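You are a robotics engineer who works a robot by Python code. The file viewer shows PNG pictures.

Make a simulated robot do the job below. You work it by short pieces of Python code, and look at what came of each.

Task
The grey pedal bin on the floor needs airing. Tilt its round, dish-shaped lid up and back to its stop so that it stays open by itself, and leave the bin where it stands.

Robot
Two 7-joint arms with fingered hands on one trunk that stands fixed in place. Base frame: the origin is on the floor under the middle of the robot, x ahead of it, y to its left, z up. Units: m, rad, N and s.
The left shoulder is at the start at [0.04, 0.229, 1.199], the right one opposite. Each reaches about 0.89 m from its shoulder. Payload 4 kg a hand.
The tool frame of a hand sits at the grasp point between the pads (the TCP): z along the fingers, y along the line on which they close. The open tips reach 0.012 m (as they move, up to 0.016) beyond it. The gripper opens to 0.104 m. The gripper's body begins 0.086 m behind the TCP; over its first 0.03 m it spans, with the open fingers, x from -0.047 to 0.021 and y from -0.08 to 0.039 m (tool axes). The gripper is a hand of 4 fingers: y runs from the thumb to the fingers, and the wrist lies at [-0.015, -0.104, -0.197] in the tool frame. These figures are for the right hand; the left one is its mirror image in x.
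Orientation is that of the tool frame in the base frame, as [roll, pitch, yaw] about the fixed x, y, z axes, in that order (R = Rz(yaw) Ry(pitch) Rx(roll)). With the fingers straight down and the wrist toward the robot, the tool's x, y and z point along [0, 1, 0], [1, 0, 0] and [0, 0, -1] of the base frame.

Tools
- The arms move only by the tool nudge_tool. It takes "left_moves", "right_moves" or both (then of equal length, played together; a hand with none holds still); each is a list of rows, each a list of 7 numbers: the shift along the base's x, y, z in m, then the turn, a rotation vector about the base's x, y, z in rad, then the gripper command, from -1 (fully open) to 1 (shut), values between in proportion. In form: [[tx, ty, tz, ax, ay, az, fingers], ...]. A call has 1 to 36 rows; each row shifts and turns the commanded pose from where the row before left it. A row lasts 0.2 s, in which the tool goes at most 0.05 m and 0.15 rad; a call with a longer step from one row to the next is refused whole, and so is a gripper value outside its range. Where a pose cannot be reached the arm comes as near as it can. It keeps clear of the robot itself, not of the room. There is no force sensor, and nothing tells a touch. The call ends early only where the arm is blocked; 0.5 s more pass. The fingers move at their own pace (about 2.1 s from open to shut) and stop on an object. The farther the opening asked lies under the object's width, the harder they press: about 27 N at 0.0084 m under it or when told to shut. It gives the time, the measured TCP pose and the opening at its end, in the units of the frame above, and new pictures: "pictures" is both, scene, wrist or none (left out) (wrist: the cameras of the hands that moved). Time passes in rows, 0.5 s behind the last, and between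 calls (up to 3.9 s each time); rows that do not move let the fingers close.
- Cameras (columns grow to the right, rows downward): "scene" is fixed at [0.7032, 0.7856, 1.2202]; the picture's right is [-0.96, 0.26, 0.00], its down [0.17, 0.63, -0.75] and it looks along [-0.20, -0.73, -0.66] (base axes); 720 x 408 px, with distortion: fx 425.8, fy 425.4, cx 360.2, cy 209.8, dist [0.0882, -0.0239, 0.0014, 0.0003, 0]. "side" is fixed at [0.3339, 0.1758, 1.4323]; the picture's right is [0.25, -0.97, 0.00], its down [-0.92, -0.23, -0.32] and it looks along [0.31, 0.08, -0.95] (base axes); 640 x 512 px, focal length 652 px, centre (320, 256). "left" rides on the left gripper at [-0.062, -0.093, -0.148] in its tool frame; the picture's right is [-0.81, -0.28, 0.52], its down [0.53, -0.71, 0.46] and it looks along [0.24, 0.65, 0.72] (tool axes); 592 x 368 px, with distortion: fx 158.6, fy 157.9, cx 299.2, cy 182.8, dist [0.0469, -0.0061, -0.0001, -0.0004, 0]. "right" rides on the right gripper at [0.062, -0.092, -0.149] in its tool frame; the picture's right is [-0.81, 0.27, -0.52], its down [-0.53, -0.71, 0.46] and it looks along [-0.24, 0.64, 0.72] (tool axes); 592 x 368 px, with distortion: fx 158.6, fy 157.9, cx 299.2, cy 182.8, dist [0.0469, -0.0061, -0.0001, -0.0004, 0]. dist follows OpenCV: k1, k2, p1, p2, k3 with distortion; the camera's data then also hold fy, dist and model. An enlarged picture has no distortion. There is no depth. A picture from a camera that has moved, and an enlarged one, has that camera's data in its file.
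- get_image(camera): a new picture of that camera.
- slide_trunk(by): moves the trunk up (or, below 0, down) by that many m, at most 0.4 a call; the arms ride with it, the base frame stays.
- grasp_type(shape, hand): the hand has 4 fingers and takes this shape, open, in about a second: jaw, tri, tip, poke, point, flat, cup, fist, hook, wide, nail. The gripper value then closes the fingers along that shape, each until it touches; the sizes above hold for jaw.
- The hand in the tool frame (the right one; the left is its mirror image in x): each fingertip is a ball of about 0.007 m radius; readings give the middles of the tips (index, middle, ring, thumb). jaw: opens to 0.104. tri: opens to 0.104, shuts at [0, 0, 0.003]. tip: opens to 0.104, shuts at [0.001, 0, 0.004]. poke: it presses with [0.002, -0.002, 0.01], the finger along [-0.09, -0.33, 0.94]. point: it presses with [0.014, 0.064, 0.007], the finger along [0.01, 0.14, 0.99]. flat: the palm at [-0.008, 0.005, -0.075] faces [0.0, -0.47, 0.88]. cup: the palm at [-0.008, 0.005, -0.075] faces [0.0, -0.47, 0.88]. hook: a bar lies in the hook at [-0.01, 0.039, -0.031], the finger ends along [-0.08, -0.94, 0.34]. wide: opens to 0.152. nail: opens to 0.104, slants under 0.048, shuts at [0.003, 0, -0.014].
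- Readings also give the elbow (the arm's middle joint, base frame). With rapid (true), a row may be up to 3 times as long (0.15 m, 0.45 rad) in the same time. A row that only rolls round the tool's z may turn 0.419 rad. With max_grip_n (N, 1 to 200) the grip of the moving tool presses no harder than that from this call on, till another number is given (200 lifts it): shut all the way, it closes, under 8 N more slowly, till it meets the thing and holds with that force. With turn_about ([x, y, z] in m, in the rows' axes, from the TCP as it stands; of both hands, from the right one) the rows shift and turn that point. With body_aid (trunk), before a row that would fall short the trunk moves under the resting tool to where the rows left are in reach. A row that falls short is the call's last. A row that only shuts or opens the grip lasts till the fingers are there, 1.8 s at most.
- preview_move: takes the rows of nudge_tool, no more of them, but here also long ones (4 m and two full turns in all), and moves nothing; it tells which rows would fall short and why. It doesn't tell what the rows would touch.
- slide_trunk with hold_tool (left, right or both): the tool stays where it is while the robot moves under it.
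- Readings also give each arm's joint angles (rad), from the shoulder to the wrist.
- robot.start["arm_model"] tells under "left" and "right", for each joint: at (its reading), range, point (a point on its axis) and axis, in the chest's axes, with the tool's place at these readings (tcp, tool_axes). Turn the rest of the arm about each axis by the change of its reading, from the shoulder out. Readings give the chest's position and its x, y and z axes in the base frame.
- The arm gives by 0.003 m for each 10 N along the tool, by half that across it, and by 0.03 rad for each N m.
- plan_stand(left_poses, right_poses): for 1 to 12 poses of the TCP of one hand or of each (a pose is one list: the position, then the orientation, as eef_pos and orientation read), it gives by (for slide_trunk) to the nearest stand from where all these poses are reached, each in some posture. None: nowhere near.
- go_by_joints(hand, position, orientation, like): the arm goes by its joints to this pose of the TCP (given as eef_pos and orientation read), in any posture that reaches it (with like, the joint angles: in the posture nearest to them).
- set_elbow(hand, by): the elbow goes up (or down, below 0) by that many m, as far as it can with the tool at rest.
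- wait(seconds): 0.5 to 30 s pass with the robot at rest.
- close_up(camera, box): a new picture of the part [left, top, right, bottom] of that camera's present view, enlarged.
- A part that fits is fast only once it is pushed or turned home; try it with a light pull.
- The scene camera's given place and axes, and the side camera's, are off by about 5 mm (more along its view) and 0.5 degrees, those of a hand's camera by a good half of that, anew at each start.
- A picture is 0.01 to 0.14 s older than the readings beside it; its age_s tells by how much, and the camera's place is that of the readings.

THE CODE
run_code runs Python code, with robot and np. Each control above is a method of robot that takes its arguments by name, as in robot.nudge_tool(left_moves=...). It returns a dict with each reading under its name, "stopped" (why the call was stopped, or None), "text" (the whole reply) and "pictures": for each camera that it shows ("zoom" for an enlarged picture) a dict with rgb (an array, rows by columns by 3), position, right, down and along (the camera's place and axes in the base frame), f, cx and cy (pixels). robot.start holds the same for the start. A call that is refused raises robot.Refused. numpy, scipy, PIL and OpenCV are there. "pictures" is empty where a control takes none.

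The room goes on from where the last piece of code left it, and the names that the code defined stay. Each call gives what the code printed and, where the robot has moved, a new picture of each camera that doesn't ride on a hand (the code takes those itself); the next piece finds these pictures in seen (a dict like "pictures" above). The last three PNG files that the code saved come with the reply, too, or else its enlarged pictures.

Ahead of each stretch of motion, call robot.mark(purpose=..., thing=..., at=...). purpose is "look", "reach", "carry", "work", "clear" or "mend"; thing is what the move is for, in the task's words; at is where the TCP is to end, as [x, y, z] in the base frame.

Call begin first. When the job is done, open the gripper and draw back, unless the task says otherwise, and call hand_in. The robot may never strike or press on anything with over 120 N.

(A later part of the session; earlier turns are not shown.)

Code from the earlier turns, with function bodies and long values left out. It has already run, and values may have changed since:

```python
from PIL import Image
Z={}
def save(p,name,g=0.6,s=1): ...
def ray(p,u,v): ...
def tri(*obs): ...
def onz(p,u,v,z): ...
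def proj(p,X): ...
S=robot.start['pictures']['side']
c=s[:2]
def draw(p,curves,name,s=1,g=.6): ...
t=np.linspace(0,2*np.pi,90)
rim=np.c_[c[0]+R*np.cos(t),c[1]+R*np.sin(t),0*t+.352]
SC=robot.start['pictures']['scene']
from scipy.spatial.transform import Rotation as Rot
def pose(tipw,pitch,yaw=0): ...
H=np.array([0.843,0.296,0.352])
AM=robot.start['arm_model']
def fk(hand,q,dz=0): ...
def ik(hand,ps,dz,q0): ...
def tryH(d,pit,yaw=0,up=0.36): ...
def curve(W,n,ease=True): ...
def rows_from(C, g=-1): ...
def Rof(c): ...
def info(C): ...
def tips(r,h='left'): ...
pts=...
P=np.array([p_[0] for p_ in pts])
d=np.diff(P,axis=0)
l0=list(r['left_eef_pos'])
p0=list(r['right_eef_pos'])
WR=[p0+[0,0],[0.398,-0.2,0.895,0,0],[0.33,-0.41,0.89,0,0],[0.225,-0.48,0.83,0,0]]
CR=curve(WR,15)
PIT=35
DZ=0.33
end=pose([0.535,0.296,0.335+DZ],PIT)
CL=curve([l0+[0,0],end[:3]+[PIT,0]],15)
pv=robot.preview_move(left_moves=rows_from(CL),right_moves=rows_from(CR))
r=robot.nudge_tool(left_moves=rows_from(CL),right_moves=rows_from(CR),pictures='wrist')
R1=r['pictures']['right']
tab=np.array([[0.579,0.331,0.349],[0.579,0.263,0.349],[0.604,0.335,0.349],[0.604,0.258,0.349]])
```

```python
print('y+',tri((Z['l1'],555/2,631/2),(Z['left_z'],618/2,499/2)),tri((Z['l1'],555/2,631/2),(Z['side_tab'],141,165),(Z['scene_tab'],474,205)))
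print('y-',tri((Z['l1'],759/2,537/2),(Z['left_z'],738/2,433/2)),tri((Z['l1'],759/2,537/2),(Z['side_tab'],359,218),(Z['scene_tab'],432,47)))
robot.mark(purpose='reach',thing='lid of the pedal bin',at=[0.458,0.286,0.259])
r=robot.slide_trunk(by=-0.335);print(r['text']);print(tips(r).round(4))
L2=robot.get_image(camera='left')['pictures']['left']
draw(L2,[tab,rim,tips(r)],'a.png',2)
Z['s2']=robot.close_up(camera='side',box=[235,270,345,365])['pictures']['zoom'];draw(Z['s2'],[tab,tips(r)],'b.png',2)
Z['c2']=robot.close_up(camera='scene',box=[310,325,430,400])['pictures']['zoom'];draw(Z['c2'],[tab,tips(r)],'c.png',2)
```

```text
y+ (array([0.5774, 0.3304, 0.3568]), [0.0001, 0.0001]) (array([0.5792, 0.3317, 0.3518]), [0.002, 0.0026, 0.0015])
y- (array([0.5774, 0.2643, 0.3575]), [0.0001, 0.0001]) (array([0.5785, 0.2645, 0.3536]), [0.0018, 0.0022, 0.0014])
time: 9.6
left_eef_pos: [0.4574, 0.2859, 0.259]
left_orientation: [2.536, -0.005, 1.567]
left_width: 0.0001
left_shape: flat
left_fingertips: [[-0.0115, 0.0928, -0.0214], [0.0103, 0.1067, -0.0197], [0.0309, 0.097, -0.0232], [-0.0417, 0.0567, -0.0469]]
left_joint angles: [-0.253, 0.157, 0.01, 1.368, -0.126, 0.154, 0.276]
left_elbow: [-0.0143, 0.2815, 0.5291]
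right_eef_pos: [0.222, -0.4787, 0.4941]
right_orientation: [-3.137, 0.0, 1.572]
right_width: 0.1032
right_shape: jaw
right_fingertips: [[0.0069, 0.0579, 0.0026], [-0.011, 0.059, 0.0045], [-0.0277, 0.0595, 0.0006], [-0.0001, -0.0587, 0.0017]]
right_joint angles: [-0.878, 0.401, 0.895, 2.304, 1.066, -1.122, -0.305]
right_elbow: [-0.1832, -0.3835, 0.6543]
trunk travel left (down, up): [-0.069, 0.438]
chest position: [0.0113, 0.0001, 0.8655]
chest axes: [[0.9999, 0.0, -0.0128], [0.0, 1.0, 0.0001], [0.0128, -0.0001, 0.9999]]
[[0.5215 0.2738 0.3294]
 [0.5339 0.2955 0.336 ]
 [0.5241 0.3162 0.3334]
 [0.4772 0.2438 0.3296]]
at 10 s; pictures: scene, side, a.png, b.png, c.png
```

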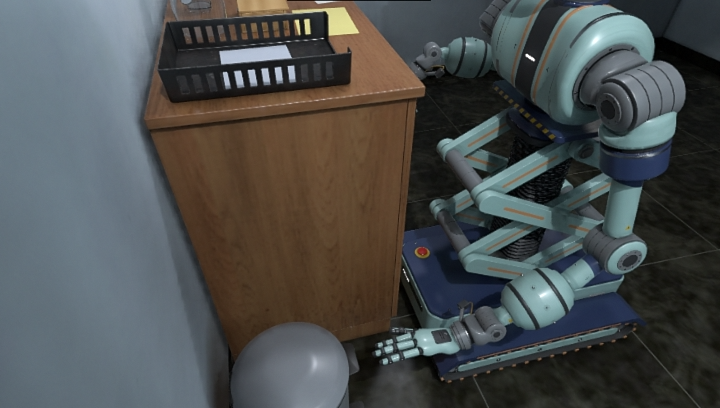

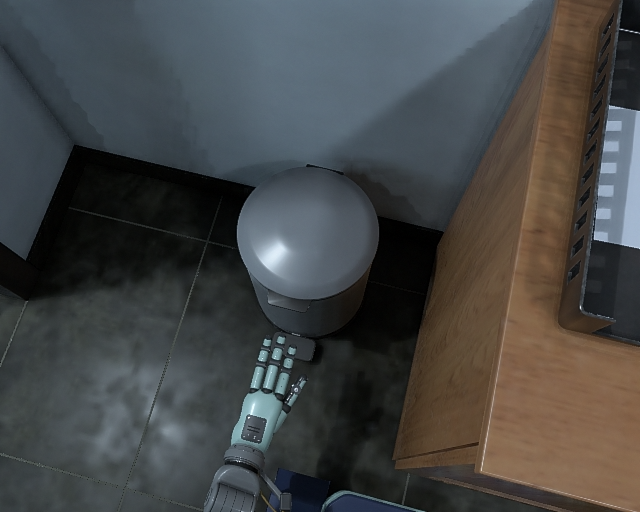

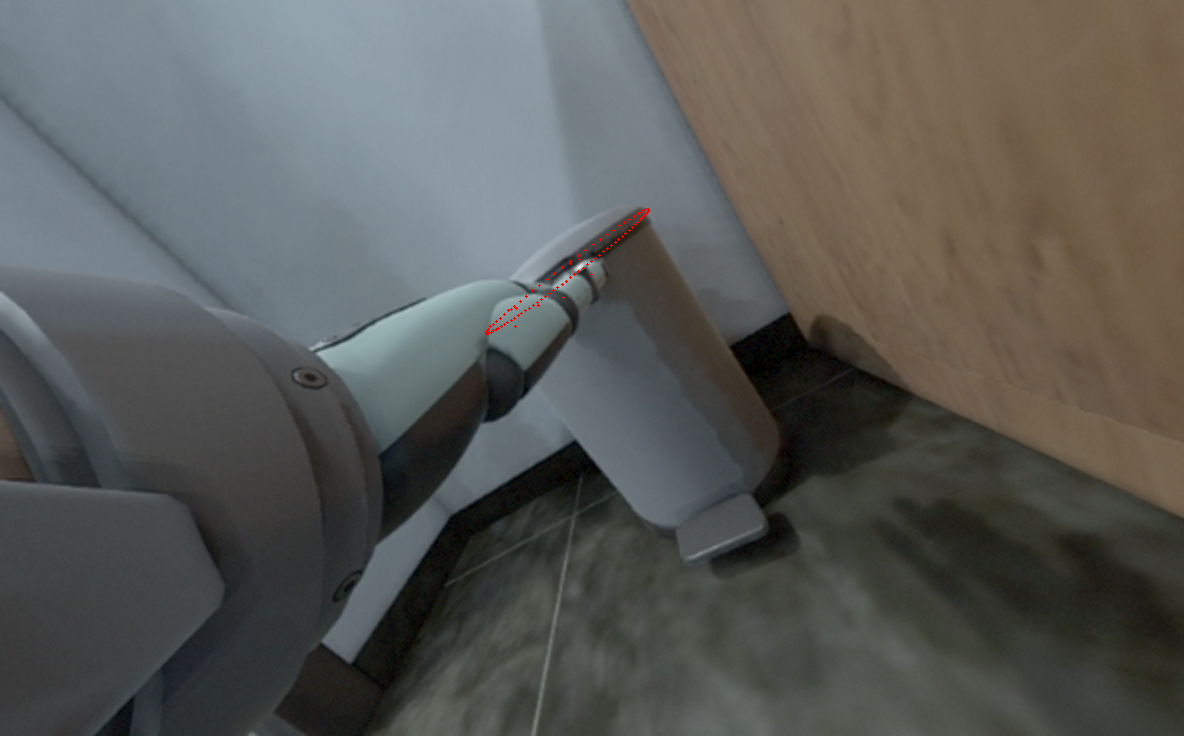

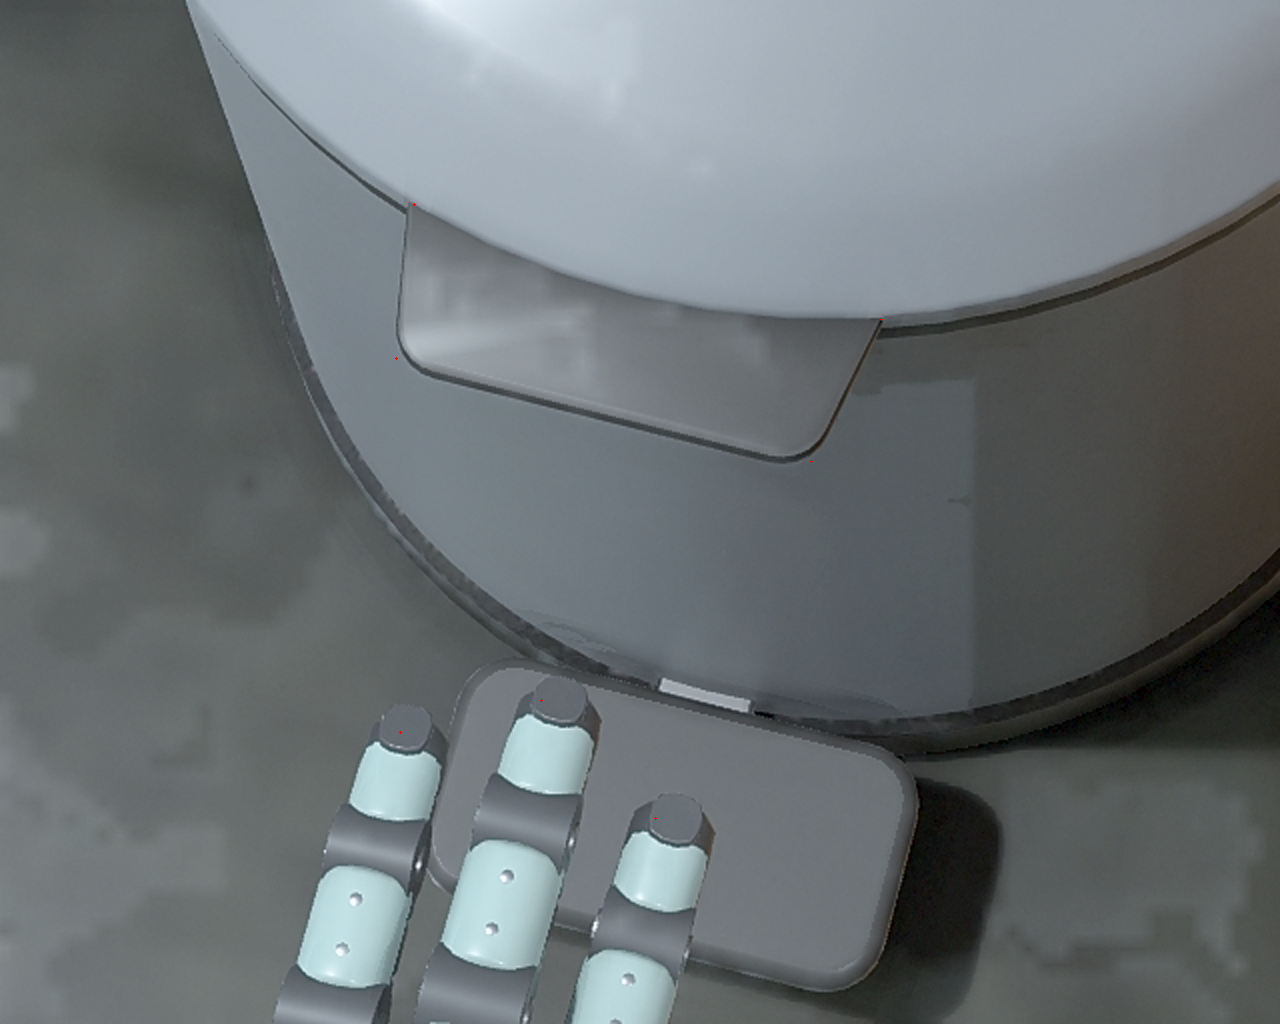

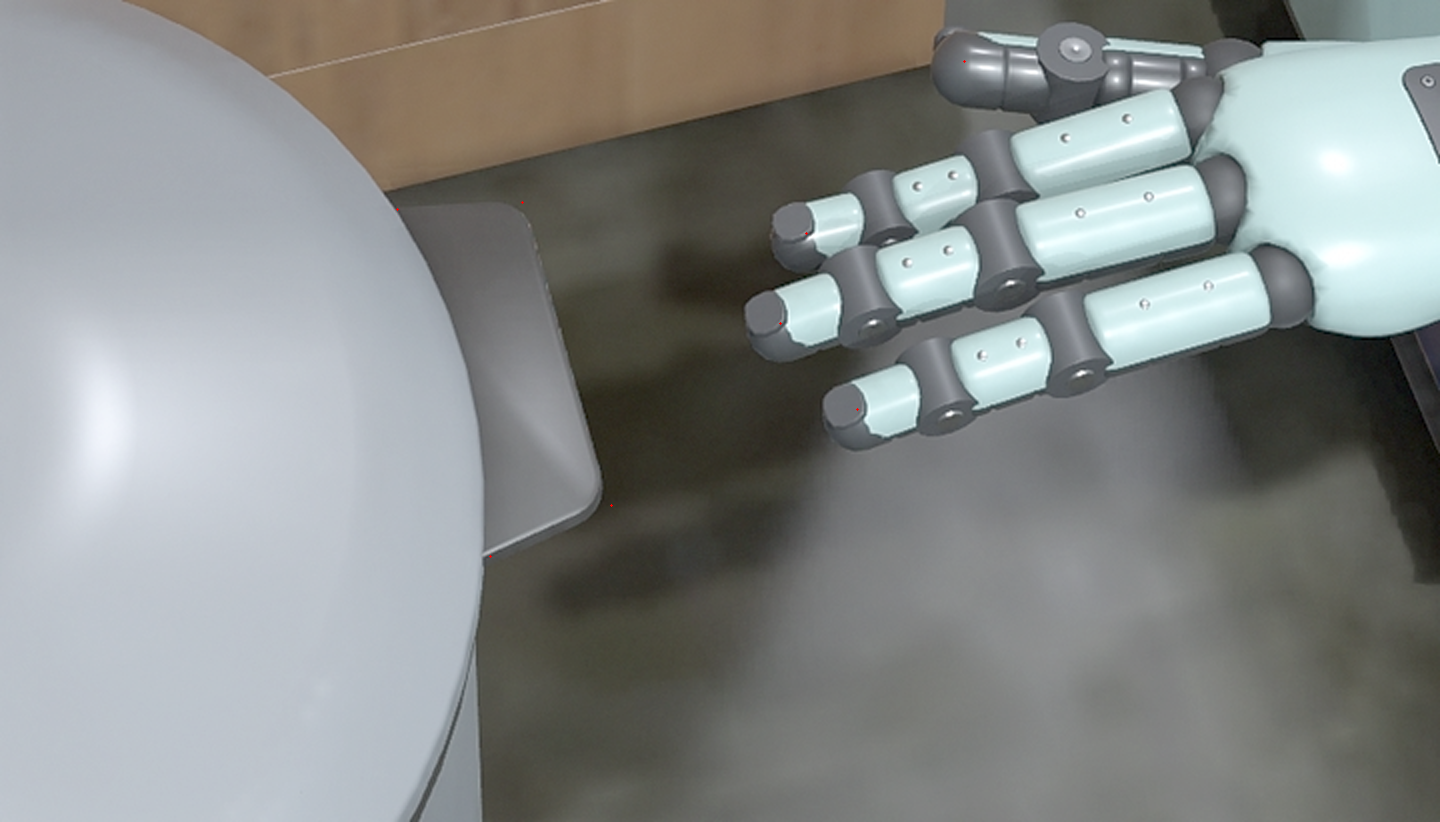

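```python
tip=np.array(r['left_fingertips'][1])
def go(tiplist,pits,**kw):
    # tip path -> rows from the measured pose
    cur=np.array(r['left_eef_pos']);Rc=Rot.from_euler('xyz',r['left_orientation']);rows=[]
    for tp,pt in zip(tiplist,pits):
        ps=pose(tp,pt);Rn=Rot.from_euler('xyz',ps[3:])
        rows.append([float(x) for x in list(np.array(ps[:3])-cur)+list((Rn*Rc.inv()).as_rotvec())+[-1]]);cur=np.array(ps[:3]);Rc=Rn
    return rows,[float(x) for x in cur]
rows,at=go([[x,0.297,0.335] for x in (0.548,0.566,0.579,0.586)],[35]*4)
print(robot.preview_move(left_moves=rows)['text'])
robot.mark(purpose='reach',thing='lid of the pedal bin',at=at)
r=robot.nudge_tool(left_moves=rows);print(r['text']);print(tips(r).round(4))
Z['s3']=robot.close_up(camera='side',box=[235,270,345,365])['pictures']['zoom'];draw(Z['s3'],[tab,tips(r)],'b.png',1)
Z['c3']=robot.close_up(camera='scene',box=[310,325,430,400])['pictures']['zoom'];draw(Z['c3'],[tab,tips(r)],'c.png',1)
Z['l3']=robot.close_up(camera='left',box=[240,85,350,180])['pictures']['zoom'];draw(Z['l3'],[tab,tips(r)],'a.png',2)
```

```text
every row is in reach
left fingertips at the last pose, as now bent (base frame): [[0.575, 0.276, 0.328], [0.586, 0.297, 0.335], [0.577, 0.319, 0.332], [0.529, 0.246, 0.328]]
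time: 10.8
left_eef_pos: [0.5101, 0.2877, 0.257]
left_orientation: [2.529, -0.002, 1.577]
left_width: 0.0001
left_shape: flat
left_fingertips: [[-0.0115, 0.0928, -0.0214], [0.0103, 0.1067, -0.0197], [0.0309, 0.097, -0.0232], [-0.0417, 0.0567, -0.0469]]
left_joint angles: [-0.105, 0.155, -0.005, 1.229, -0.124, 0.152, 0.276]
left_elbow: [0.0367, 0.2817, 0.5264]
right_eef_pos: [0.2219, -0.4787, 0.4937]
right_orientation: [-3.137, 0.0, 1.57]
right_width: 0.1032
right_shape: jaw
right_fingertips: [[0.0069, 0.0579, 0.0026], [-0.011, 0.059, 0.0045], [-0.0277, 0.0595, 0.0006], [-0.0001, -0.0587, 0.0017]]
right_joint angles: [-0.878, 0.401, 0.894, 2.304, 1.066, -1.122, -0.305]
right_elbow: [-0.1832, -0.3835, 0.6543]
left joints allow a turn about the tool's z of: [5.061, -0.175]
trunk travel left (down, up): [-0.069, 0.438]
chest position: [0.0114, 0.0001, 0.8655]
chest axes: [[0.9999, 0.0, -0.013], [0.0, 1.0, 0.0], [0.013, 0.0, 0.9999]]
[[0.5738 0.2765 0.3278]
 [0.586  0.2983 0.3345]
 [0.5759 0.3189 0.3318]
 [0.5298 0.246  0.3279]]
at 11 s; pictures: scene, side, b.png, c.png, a.png
```

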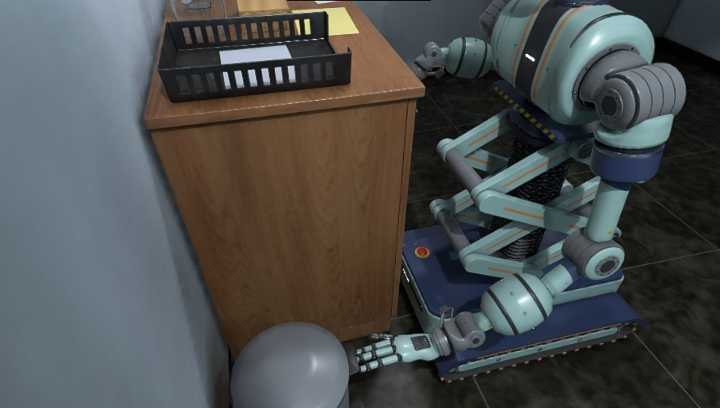

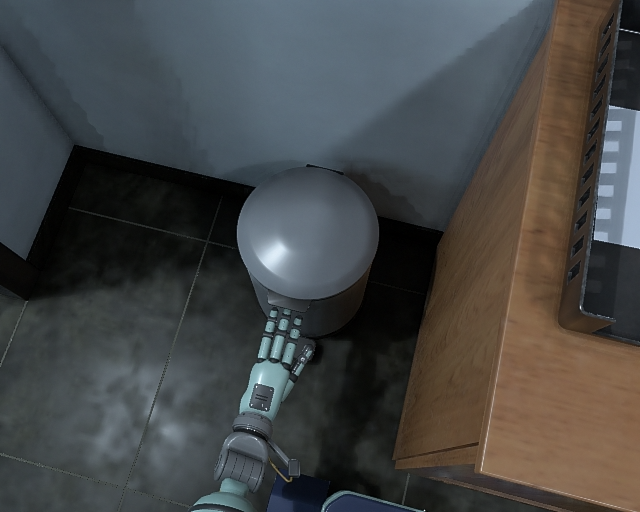

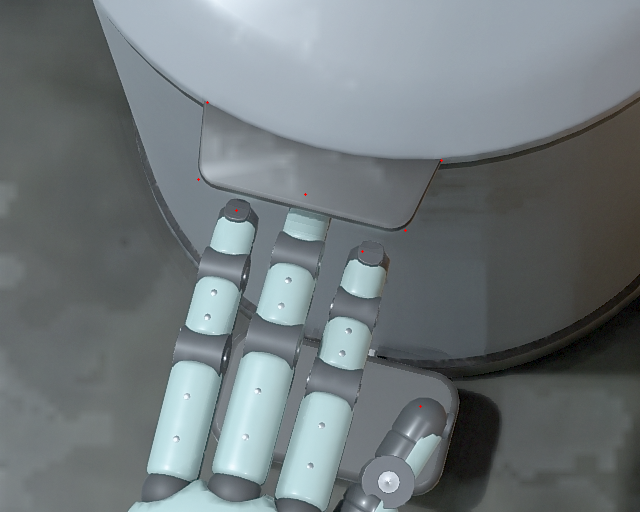

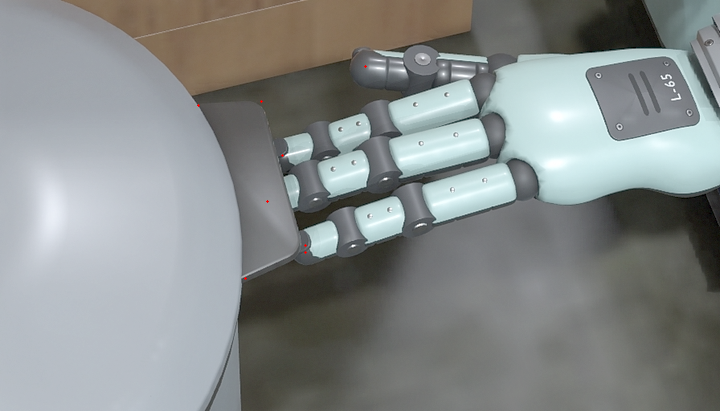

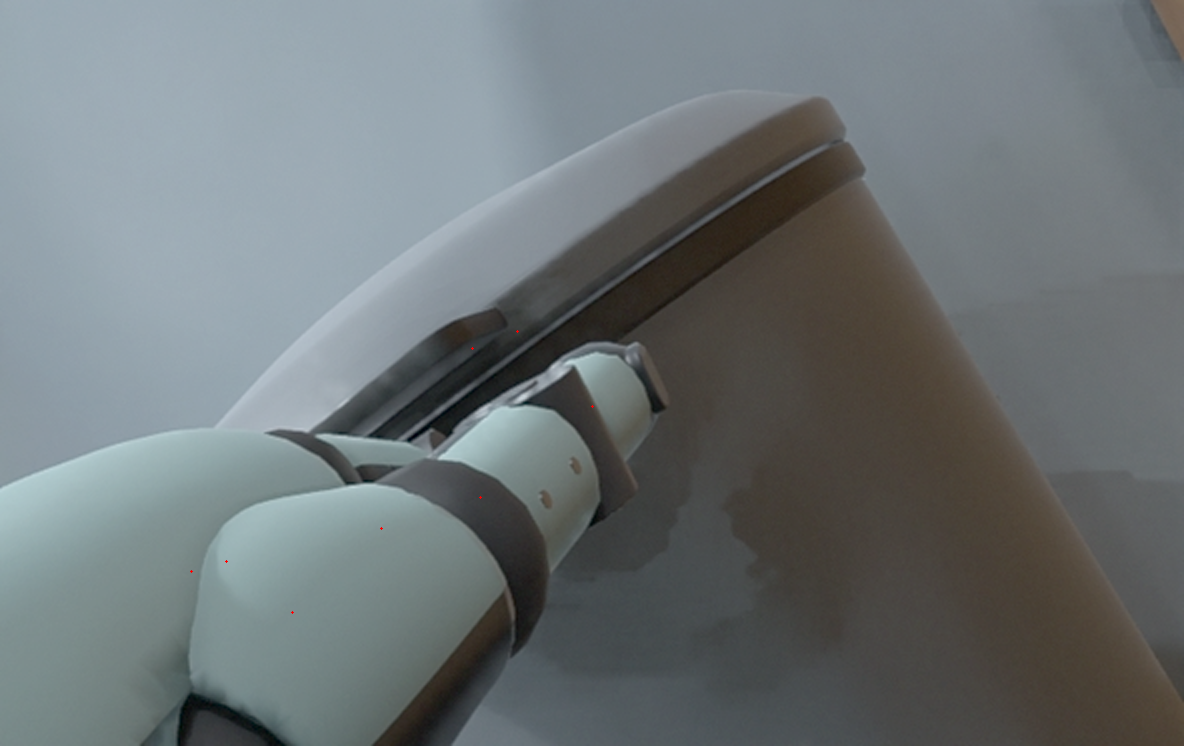

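```python
H=np.array([0.845,0.297,0.352])
def arc(th,rad=0.2575,off=-0.005):
    t=np.radians(th);return H+rad*np.array([-np.cos(t),0,np.sin(t)])+off*np.array([np.sin(t),0,np.cos(t)])
ths=[-1,1,3.5,7,11,15.5,20,24.5,29,33.5,38,42,45]
rows,at=go([arc(t) for t in ths],[35-max(t,0)*0.08 for t in ths])
print(np.round([arc(t) for t in ths[:4]],4));print(robot.preview_move(left_moves=rows)['text'])
robot.mark(purpose='work',thing='lid of the pedal bin',at=at)
r=robot.nudge_tool(left_moves=rows);print(r['text']);print(tips(r).round(4))
def look(n):
    T=tips(r)
    u,v=proj(S,T[1])[0];Z['s'+n]=robot.close_up(camera='side',box=[int(u-65),int(v-55),int(u+65),int(v+55)])['pictures']['zoom'];draw(Z['s'+n],[T],'b.png',1)
    u,v=proj(SC,T[1])[0];Z['c'+n]=robot.close_up(camera='scene',box=[int(u-70),int(v-40),int(u+70),int(v+40)])['pictures']['zoom'];draw(Z['c'+n],[T],'c.png',2)
    Z['l'+n]=robot.get_image(camera='left')['pictures']['left'];draw(Z['l'+n],[T,rim],'a.png',2)
look('4')
```

```text
[[0.5876 0.297  0.3425]
 [0.5875 0.297  0.3515]
 [0.5877 0.297  0.3627]
 [0.5888 0.297  0.3784]]
every row is in reach
left fingertips at the last pose, as now bent (base frame): [[0.647, 0.274, 0.525], [0.659, 0.295, 0.531], [0.65, 0.317, 0.528], [0.602, 0.245, 0.528]]
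time: 13.8
left_eef_pos: [0.5783, 0.2865, 0.4602]
left_orientation: [2.594, 0.007, 1.569]
left_width: 0.0001
left_shape: flat
left_fingertips: [[-0.0115, 0.0928, -0.0214], [0.0109, 0.1072, -0.0208], [0.0309, 0.097, -0.0232], [-0.0417, 0.0567, -0.0469]]
left_joint angles: [-0.009, 0.37, -0.101, 1.833, 0.058, -0.593, 0.339]
left_elbow: [0.0701, 0.3514, 0.544]
right_eef_pos: [0.2238, -0.4796, 0.4928]
right_orientation: [-3.137, 0.0, 1.57]
right_width: 0.1032
right_shape: jaw
right_fingertips: [[0.0069, 0.0579, 0.0026], [-0.011, 0.059, 0.0045], [-0.0277, 0.0595, 0.0006], [-0.0001, -0.0587, 0.0017]]
right_joint angles: [-0.878, 0.4, 0.894, 2.304, 1.066, -1.122, -0.307]
right_elbow: [-0.1832, -0.3835, 0.6543]
left joints allow a turn about the tool's z of: [0.873, -0.349]
trunk travel left (down, up): [-0.069, 0.438]
chest position: [0.0114, 0.0001, 0.8655]
chest axes: [[0.9999, 0.0, -0.013], [0.0, 1.0, 0.0], [0.013, 0.0, 0.9999]]
[[0.6464 0.2753 0.5269]
 [0.659  0.2978 0.5337]
 [0.6491 0.3178 0.5303]
 [0.6022 0.2452 0.5301]]
at 14 s; pictures: scene, side, b.png, c.png, a.png
```

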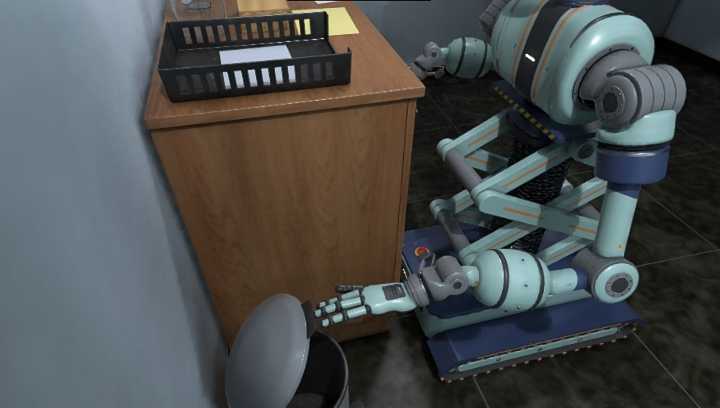

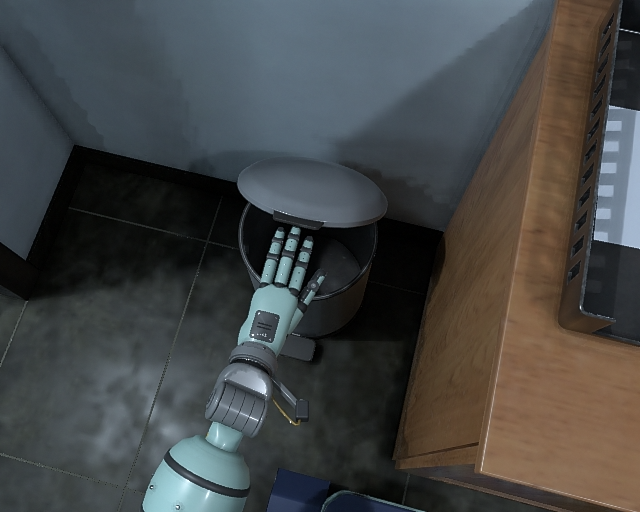

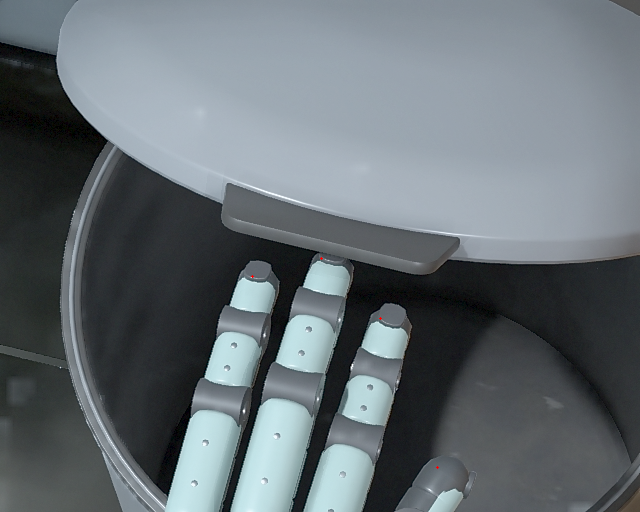

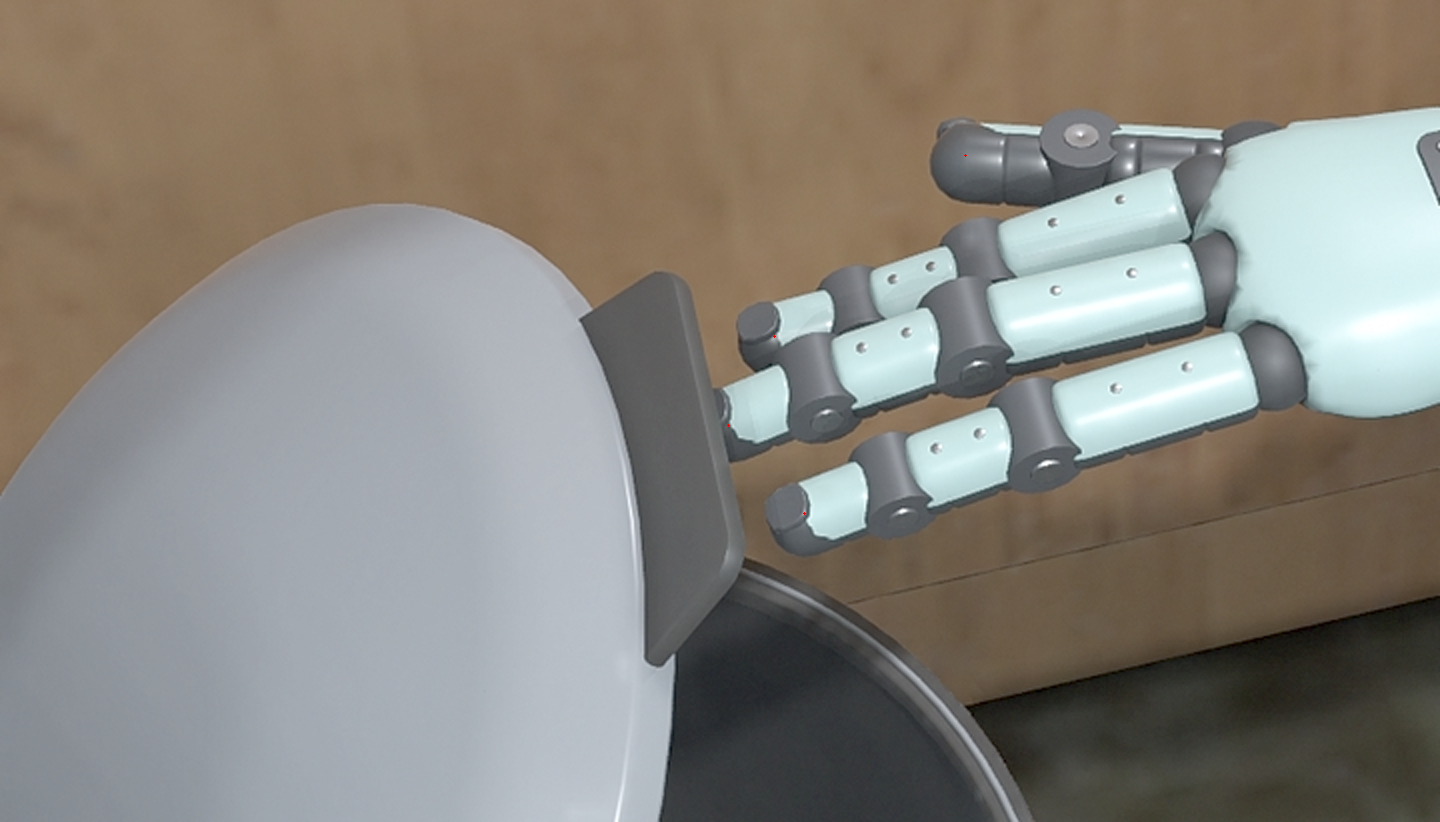

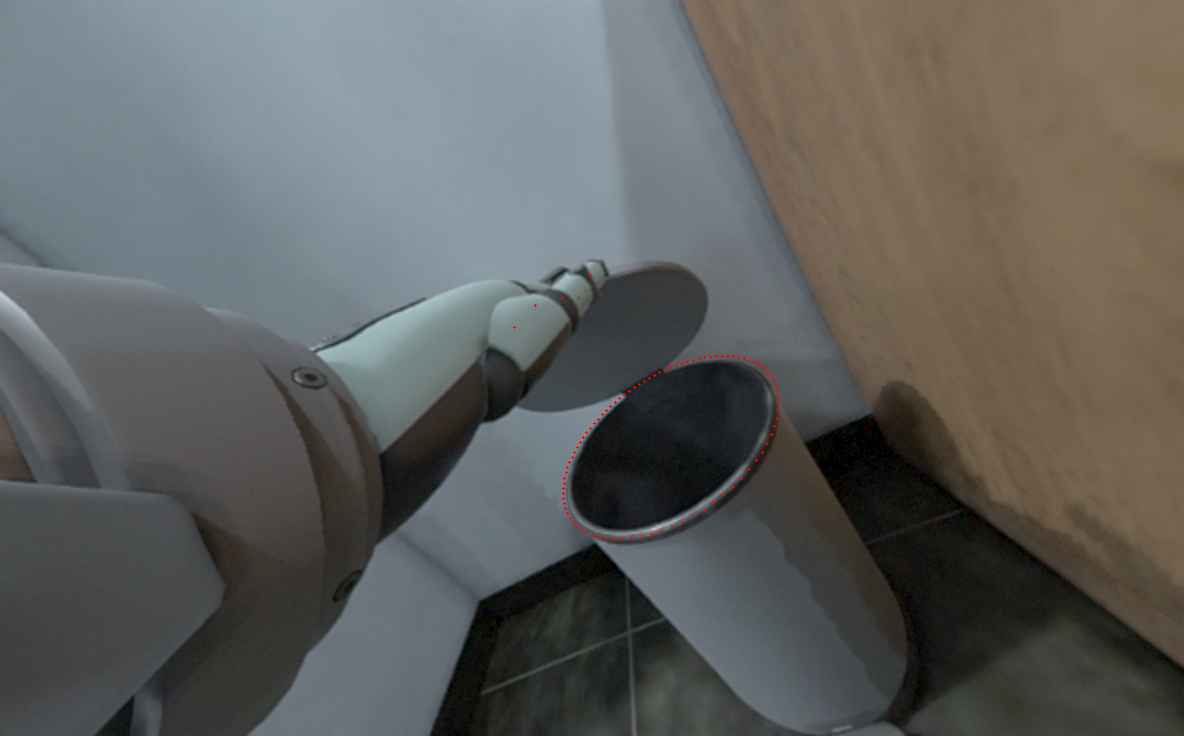

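```python
ra=tri((Z['s4'],228,183),(Z['c4'],646/2,660/2));rb=tri((Z['s4'],459,237),(Z['c4'],581/2,319/2))
fa=tri((Z['s4'],220,222),(Z['c4'],732/2,566/2));fb=tri((Z['s4'],433,270),(Z['c4'],669/2,268/2))
print(ra,rb,fa,fb,sep='\n')
r0=tri((Z['side_tab'],150,79),(Z['scene_tab'],410,229));f0a=tri((Z['side_tab'],141,163),(Z['scene_tab'],473,202));f0b=tri((Z['side_tab'],359,216),(Z['scene_tab'],430,45))
print(r0,f0a,f0b,sep='\n')
print('fingertip bias', tri((Z['s4'],391,321),(Z['c4'],768/2,342/2)),tips(r)[0], tri((Z['s4'],257,278),(Z['c4'],798/2,524/2)),tips(r)[2])
F0=(f0a[0]+f0b[0])/2;F1=(fa[0]+fb[0])/2
for hz in (0.345,0.35,0.355):
  for hx in (0.84,0.845,0.85):
    h=np.array([hx,hz]);print(h,np.linalg.norm(F0[[0,2]]-h).round(4),np.linalg.norm(F1[[0,2]]-h).round(4),np.linalg.norm(tips(r)[1][[0,2]]-h).round(4))
```

```text
(array([0.6814, 0.3349, 0.5215]), [0.0003, 0.0003])
(array([0.681 , 0.2581, 0.5217]), [0.0002, 0.0002])
(array([0.6629, 0.3307, 0.537 ]), [0.0013, 0.0013])
(array([0.6631, 0.2618, 0.536 ]), [0.0002, 0.0002])
(array([0.6045, 0.3351, 0.3493]), [0.0008, 0.0008])
(array([0.5789, 0.3307, 0.3486]), [0.001, 0.001])
(array([0.5785, 0.2632, 0.3501]), [0.0005, 0.0005])
fingertip bias (array([0.6477, 0.2723, 0.5212]), [0.0006, 0.0006]) [0.64636933 0.27534408 0.52686455] (array([0.6502, 0.3167, 0.5255]), [0.0001, 0.0001]) [0.64909427 0.31776428 0.53029112]
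[0.84  0.345] 0.2613 0.2608 0.2615
[0.845 0.345] 0.2663 0.2642 0.2649
[0.85  0.345] 0.2713 0.2677 0.2685
[0.84 0.35] 0.2613 0.2571 0.2579
[0.845 0.35 ] 0.2663 0.2606 0.2614
[0.85 0.35] 0.2713 0.2641 0.265
[0.84  0.355] 0.2614 0.2535 0.2543
[0.845 0.355] 0.2664 0.257 0.2579
[0.85  0.355] 0.2714 0.2606 0.2615
at 14 s; pictures: none, as the robot has not moved
```

```python
H=np.array([0.845,0.297,0.347])
ths=[47.5,51.5,56,60.5,65,69,72.5,75.5,78,80]
rads=[0.2615,0.2595]+[0.2575]*8
rows,at=go([arc(t,rd,0) for t,rd in zip(ths,rads)],[31.4-(t-45)*0.12 for t in ths])
pv=robot.preview_move(left_moves=rows);print(pv['text']);assert pv['text'].startswith('every')
robot.mark(purpose='work',thing='lid of the pedal bin',at=at)
r=robot.nudge_tool(left_moves=rows);print(r['text']);print(tips(r).round(4))
look('5')
```

```text
every row is in reach
left fingertips at the last pose, as now bent (base frame): [[0.788, 0.274, 0.594], [0.8, 0.296, 0.6], [0.791, 0.317, 0.597], [0.743, 0.244, 0.6]]
time: 16.2
left_eef_pos: [0.7139, 0.2852, 0.5332]
left_orientation: [2.664, 0.0, 1.568]
left_width: 0.0001
left_shape: flat
left_fingertips: [[-0.0109, 0.0944, -0.0206], [0.0109, 0.1071, -0.0202], [0.0309, 0.097, -0.0232], [-0.0417, 0.0567, -0.0469]]
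left_joint angles: [0.487, 0.361, -0.222, 1.485, 0.202, -0.777, 0.253]
left_elbow: [0.2189, 0.3445, 0.5928]
right_eef_pos: [0.2238, -0.4796, 0.4928]
right_orientation: [-3.137, 0.0, 1.57]
right_width: 0.1032
right_shape: jaw
right_fingertips: [[0.0069, 0.0579, 0.0026], [-0.011, 0.059, 0.0045], [-0.0277, 0.0595, 0.0006], [-0.0001, -0.0587, 0.0017]]
right_joint angles: [-0.878, 0.4, 0.894, 2.304, 1.066, -1.122, -0.307]
right_elbow: [-0.1832, -0.3835, 0.6543]
left joints allow a turn about the tool's z of: [1.92, -0.873]
trunk travel left (down, up): [-0.069, 0.438]
chest position: [0.0116, 0.0001, 0.8655]
chest axes: [[0.9999, 0.0, -0.0131], [0.0, 1.0, 0.0], [0.0131, 0.0, 0.9999]]
[[0.7882 0.2741 0.5949]
 [0.7998 0.2959 0.6004]
 [0.7895 0.3159 0.5984]
 [0.7426 0.2434 0.6009]]
at 16 s; pictures: scene, side, b.png, c.png, a.png
```

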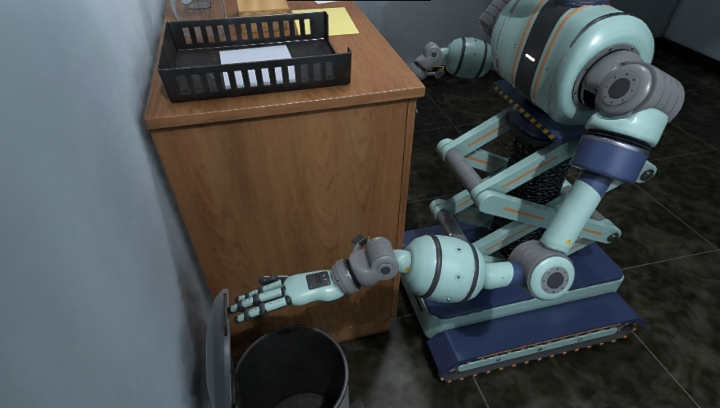

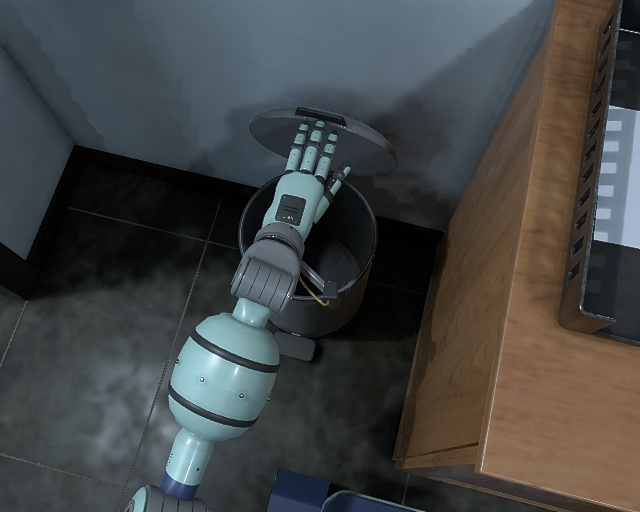

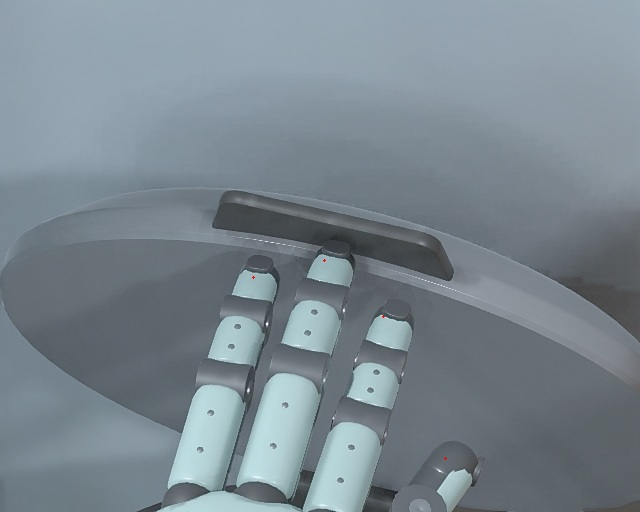

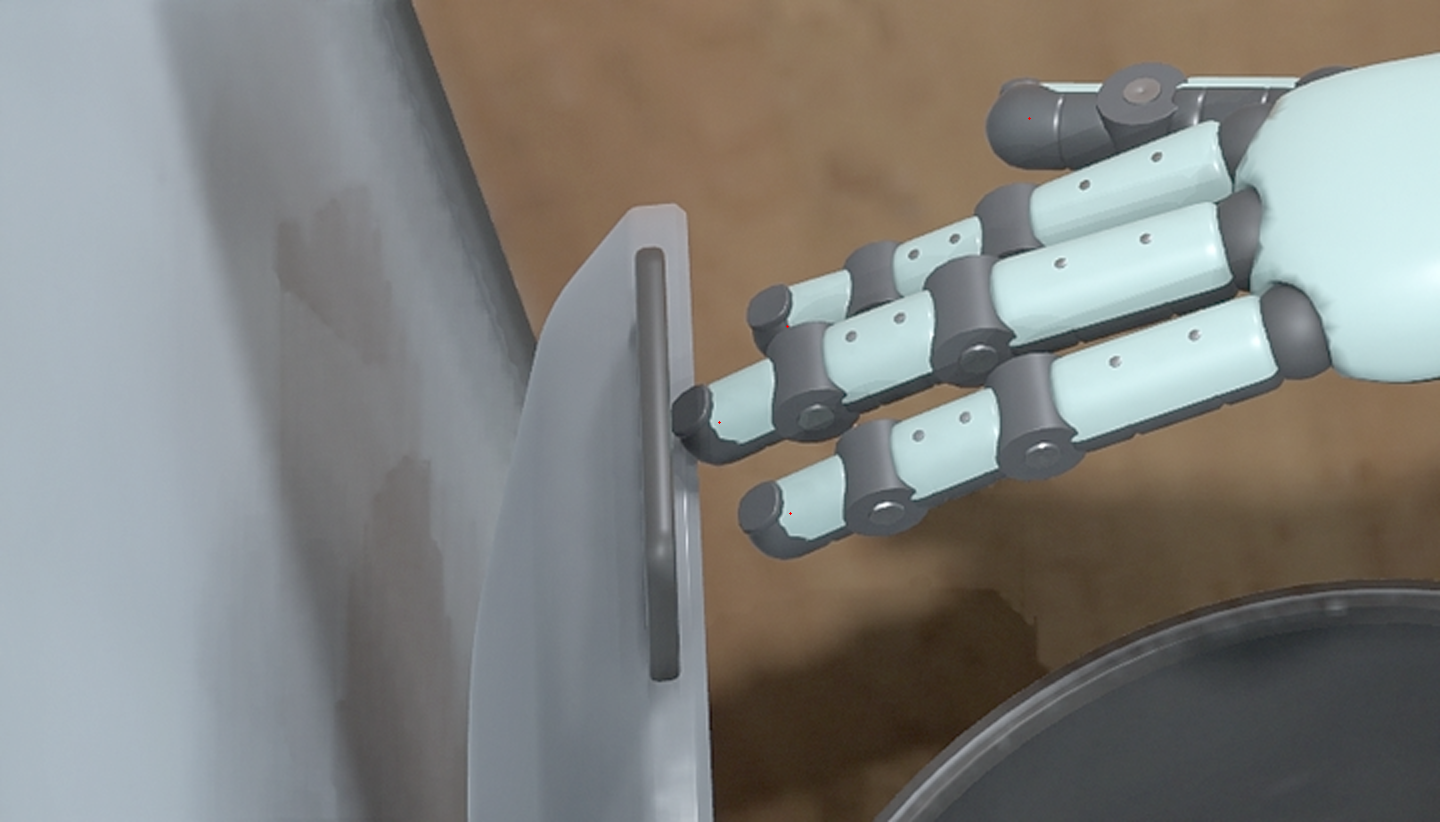

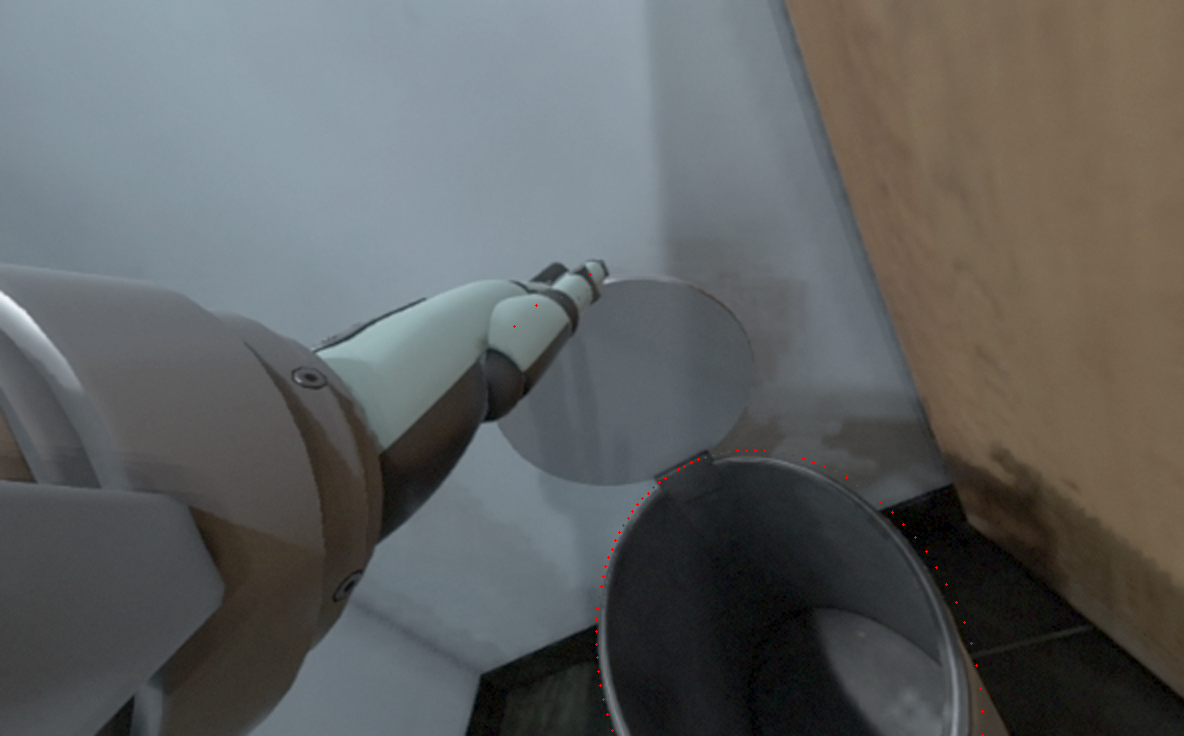

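```python
def lidang(a,b):
    X=(a[0]+b[0])/2;return X.round(4),np.degrees(np.arctan2(X[2]+0.005-H[2],H[0]-X[0])).round(1)
print(lidang(tri((Z['s5'],212,228),(Z['c5'],678/2,680/2)),tri((Z['s5'],453,280),(Z['c5'],663/2,248/2))))
ths=[82,84,85.7,87]
rows,at=go([arc(t,0.2575,0) for t in ths],[31.4-(t-45)*0.12 for t in ths])
pv=robot.preview_move(left_moves=rows);print(pv['text']);assert pv['text'].startswith('every')
robot.mark(purpose='work',thing='lid of the pedal bin',at=at)
r=robot.nudge_tool(left_moves=rows);print(r['left_fingertips'],r['stopped']);print(tips(r).round(4))
look('6')
```

```text
(array([0.8083, 0.295 , 0.5916]), np.float64(81.6))
every row is in reach
left fingertips at the last pose, as now bent (base frame): [[0.821, 0.276, 0.599], [0.833, 0.298, 0.604], [0.823, 0.319, 0.602], [0.775, 0.246, 0.605]]
[[-0.0109, 0.0944, -0.0206], [0.011, 0.1061, -0.0194], [0.0309, 0.097, -0.0232], [-0.0417, 0.0567, -0.0469]] None
[[0.8212 0.2759 0.5977]
 [0.8323 0.2977 0.6019]
 [0.8225 0.3176 0.6014]
 [0.7757 0.2451 0.6044]]
at 17 s; pictures: scene, side, b.png, c.png, a.png
```

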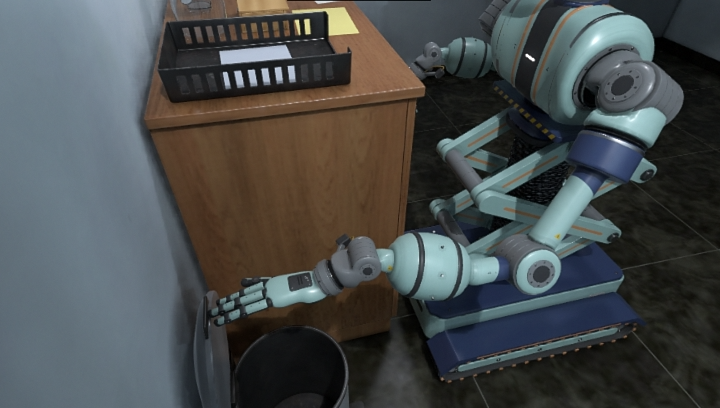

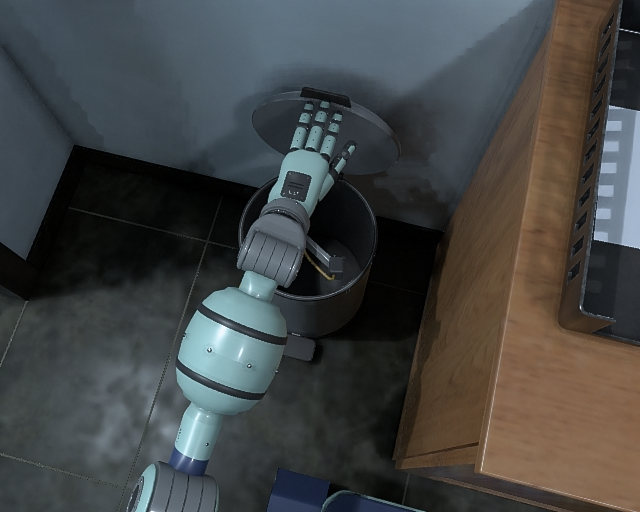

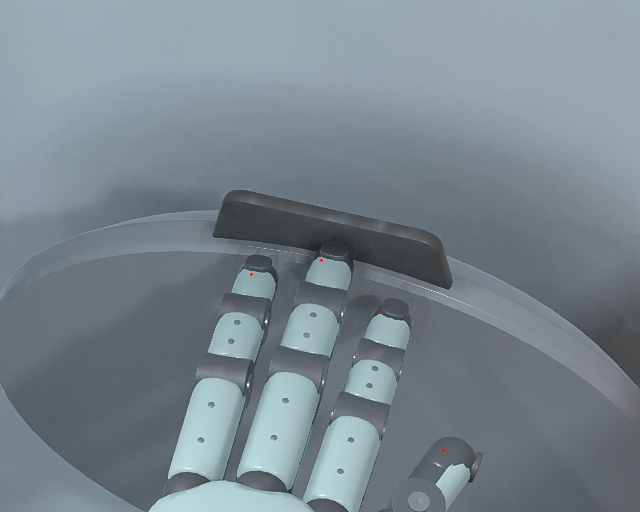

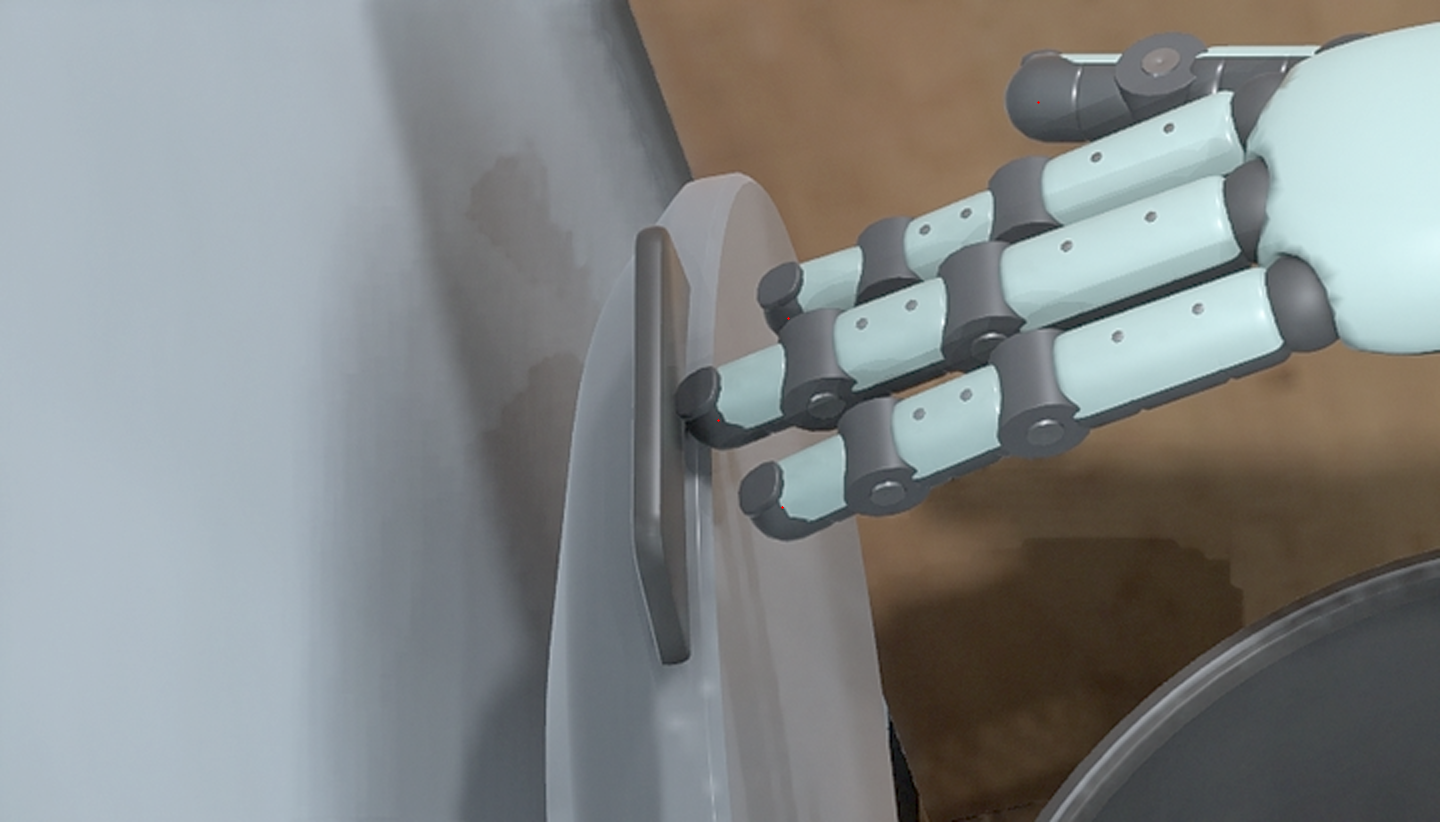

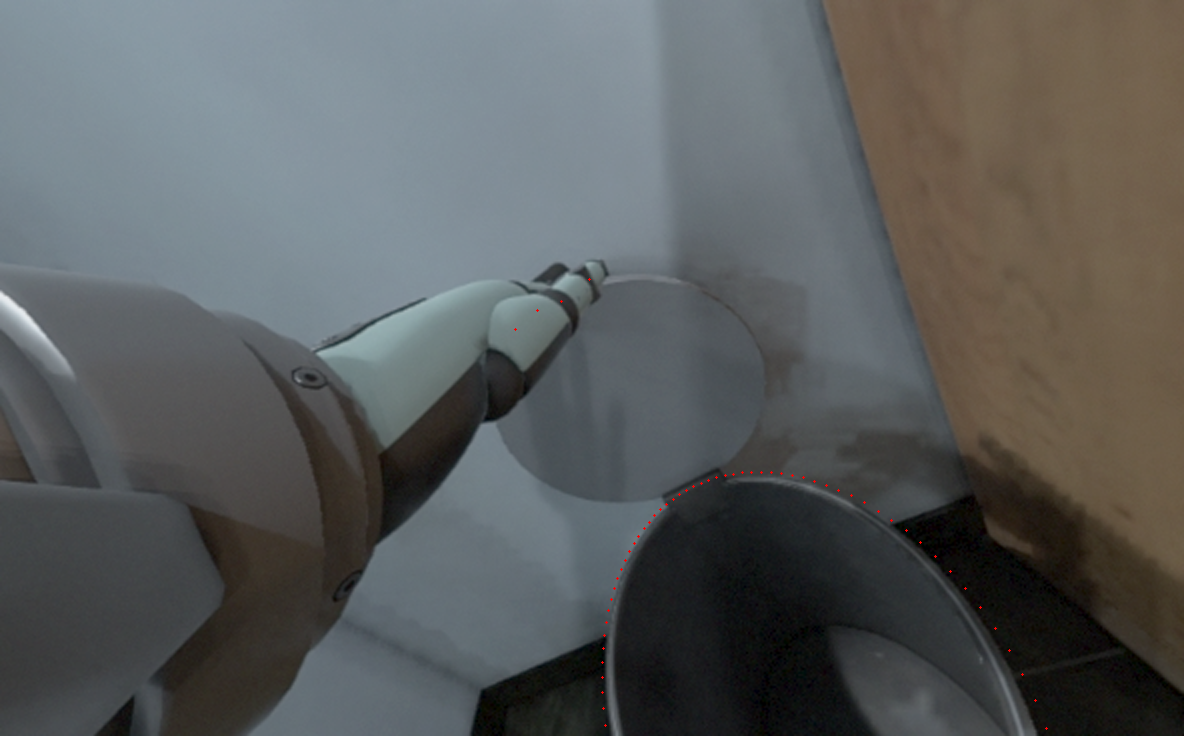

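```python
print(lidang(tri((Z['s6'],212,237),(Z['c6'],690/2,660/2)),tri((Z['s6'],452,289),(Z['c6'],689/2,288/2))))
Z['b6']=robot.close_up(camera='side',box=[210,150,410,375])['pictures']['zoom']
Z['k6']=robot.close_up(camera='scene',box=[180,280,370,408])['pictures']['zoom']
Z['w']=robot.close_up(camera='side',box=[370,190,470,270])['pictures']['zoom']
rim2=np.c_[c[0]+0.1245*np.cos(t),c[1]+0.1245*np.sin(t),0*t+.341] if False else None
tt=np.linspace(0,2*np.pi,90);rimb=np.c_[0.7218+0.1245*np.cos(tt),0.296+0.1245*np.sin(tt),0*tt+.342]
Image.fromarray(np.hstack([(255*(Z[k]['rgb']/255.)**.55).astype(np.uint8) for k in('side0','b6')])).save('a.png')
draw(Z['k6'],[rimb],'b.png',2);save(Z['w'],'c.png',g=.4,s=2)
```

```text
(array([0.8397, 0.2958, 0.5888]), np.float64(88.8))
at 17 s; pictures: a.png, b.png, c.png
```

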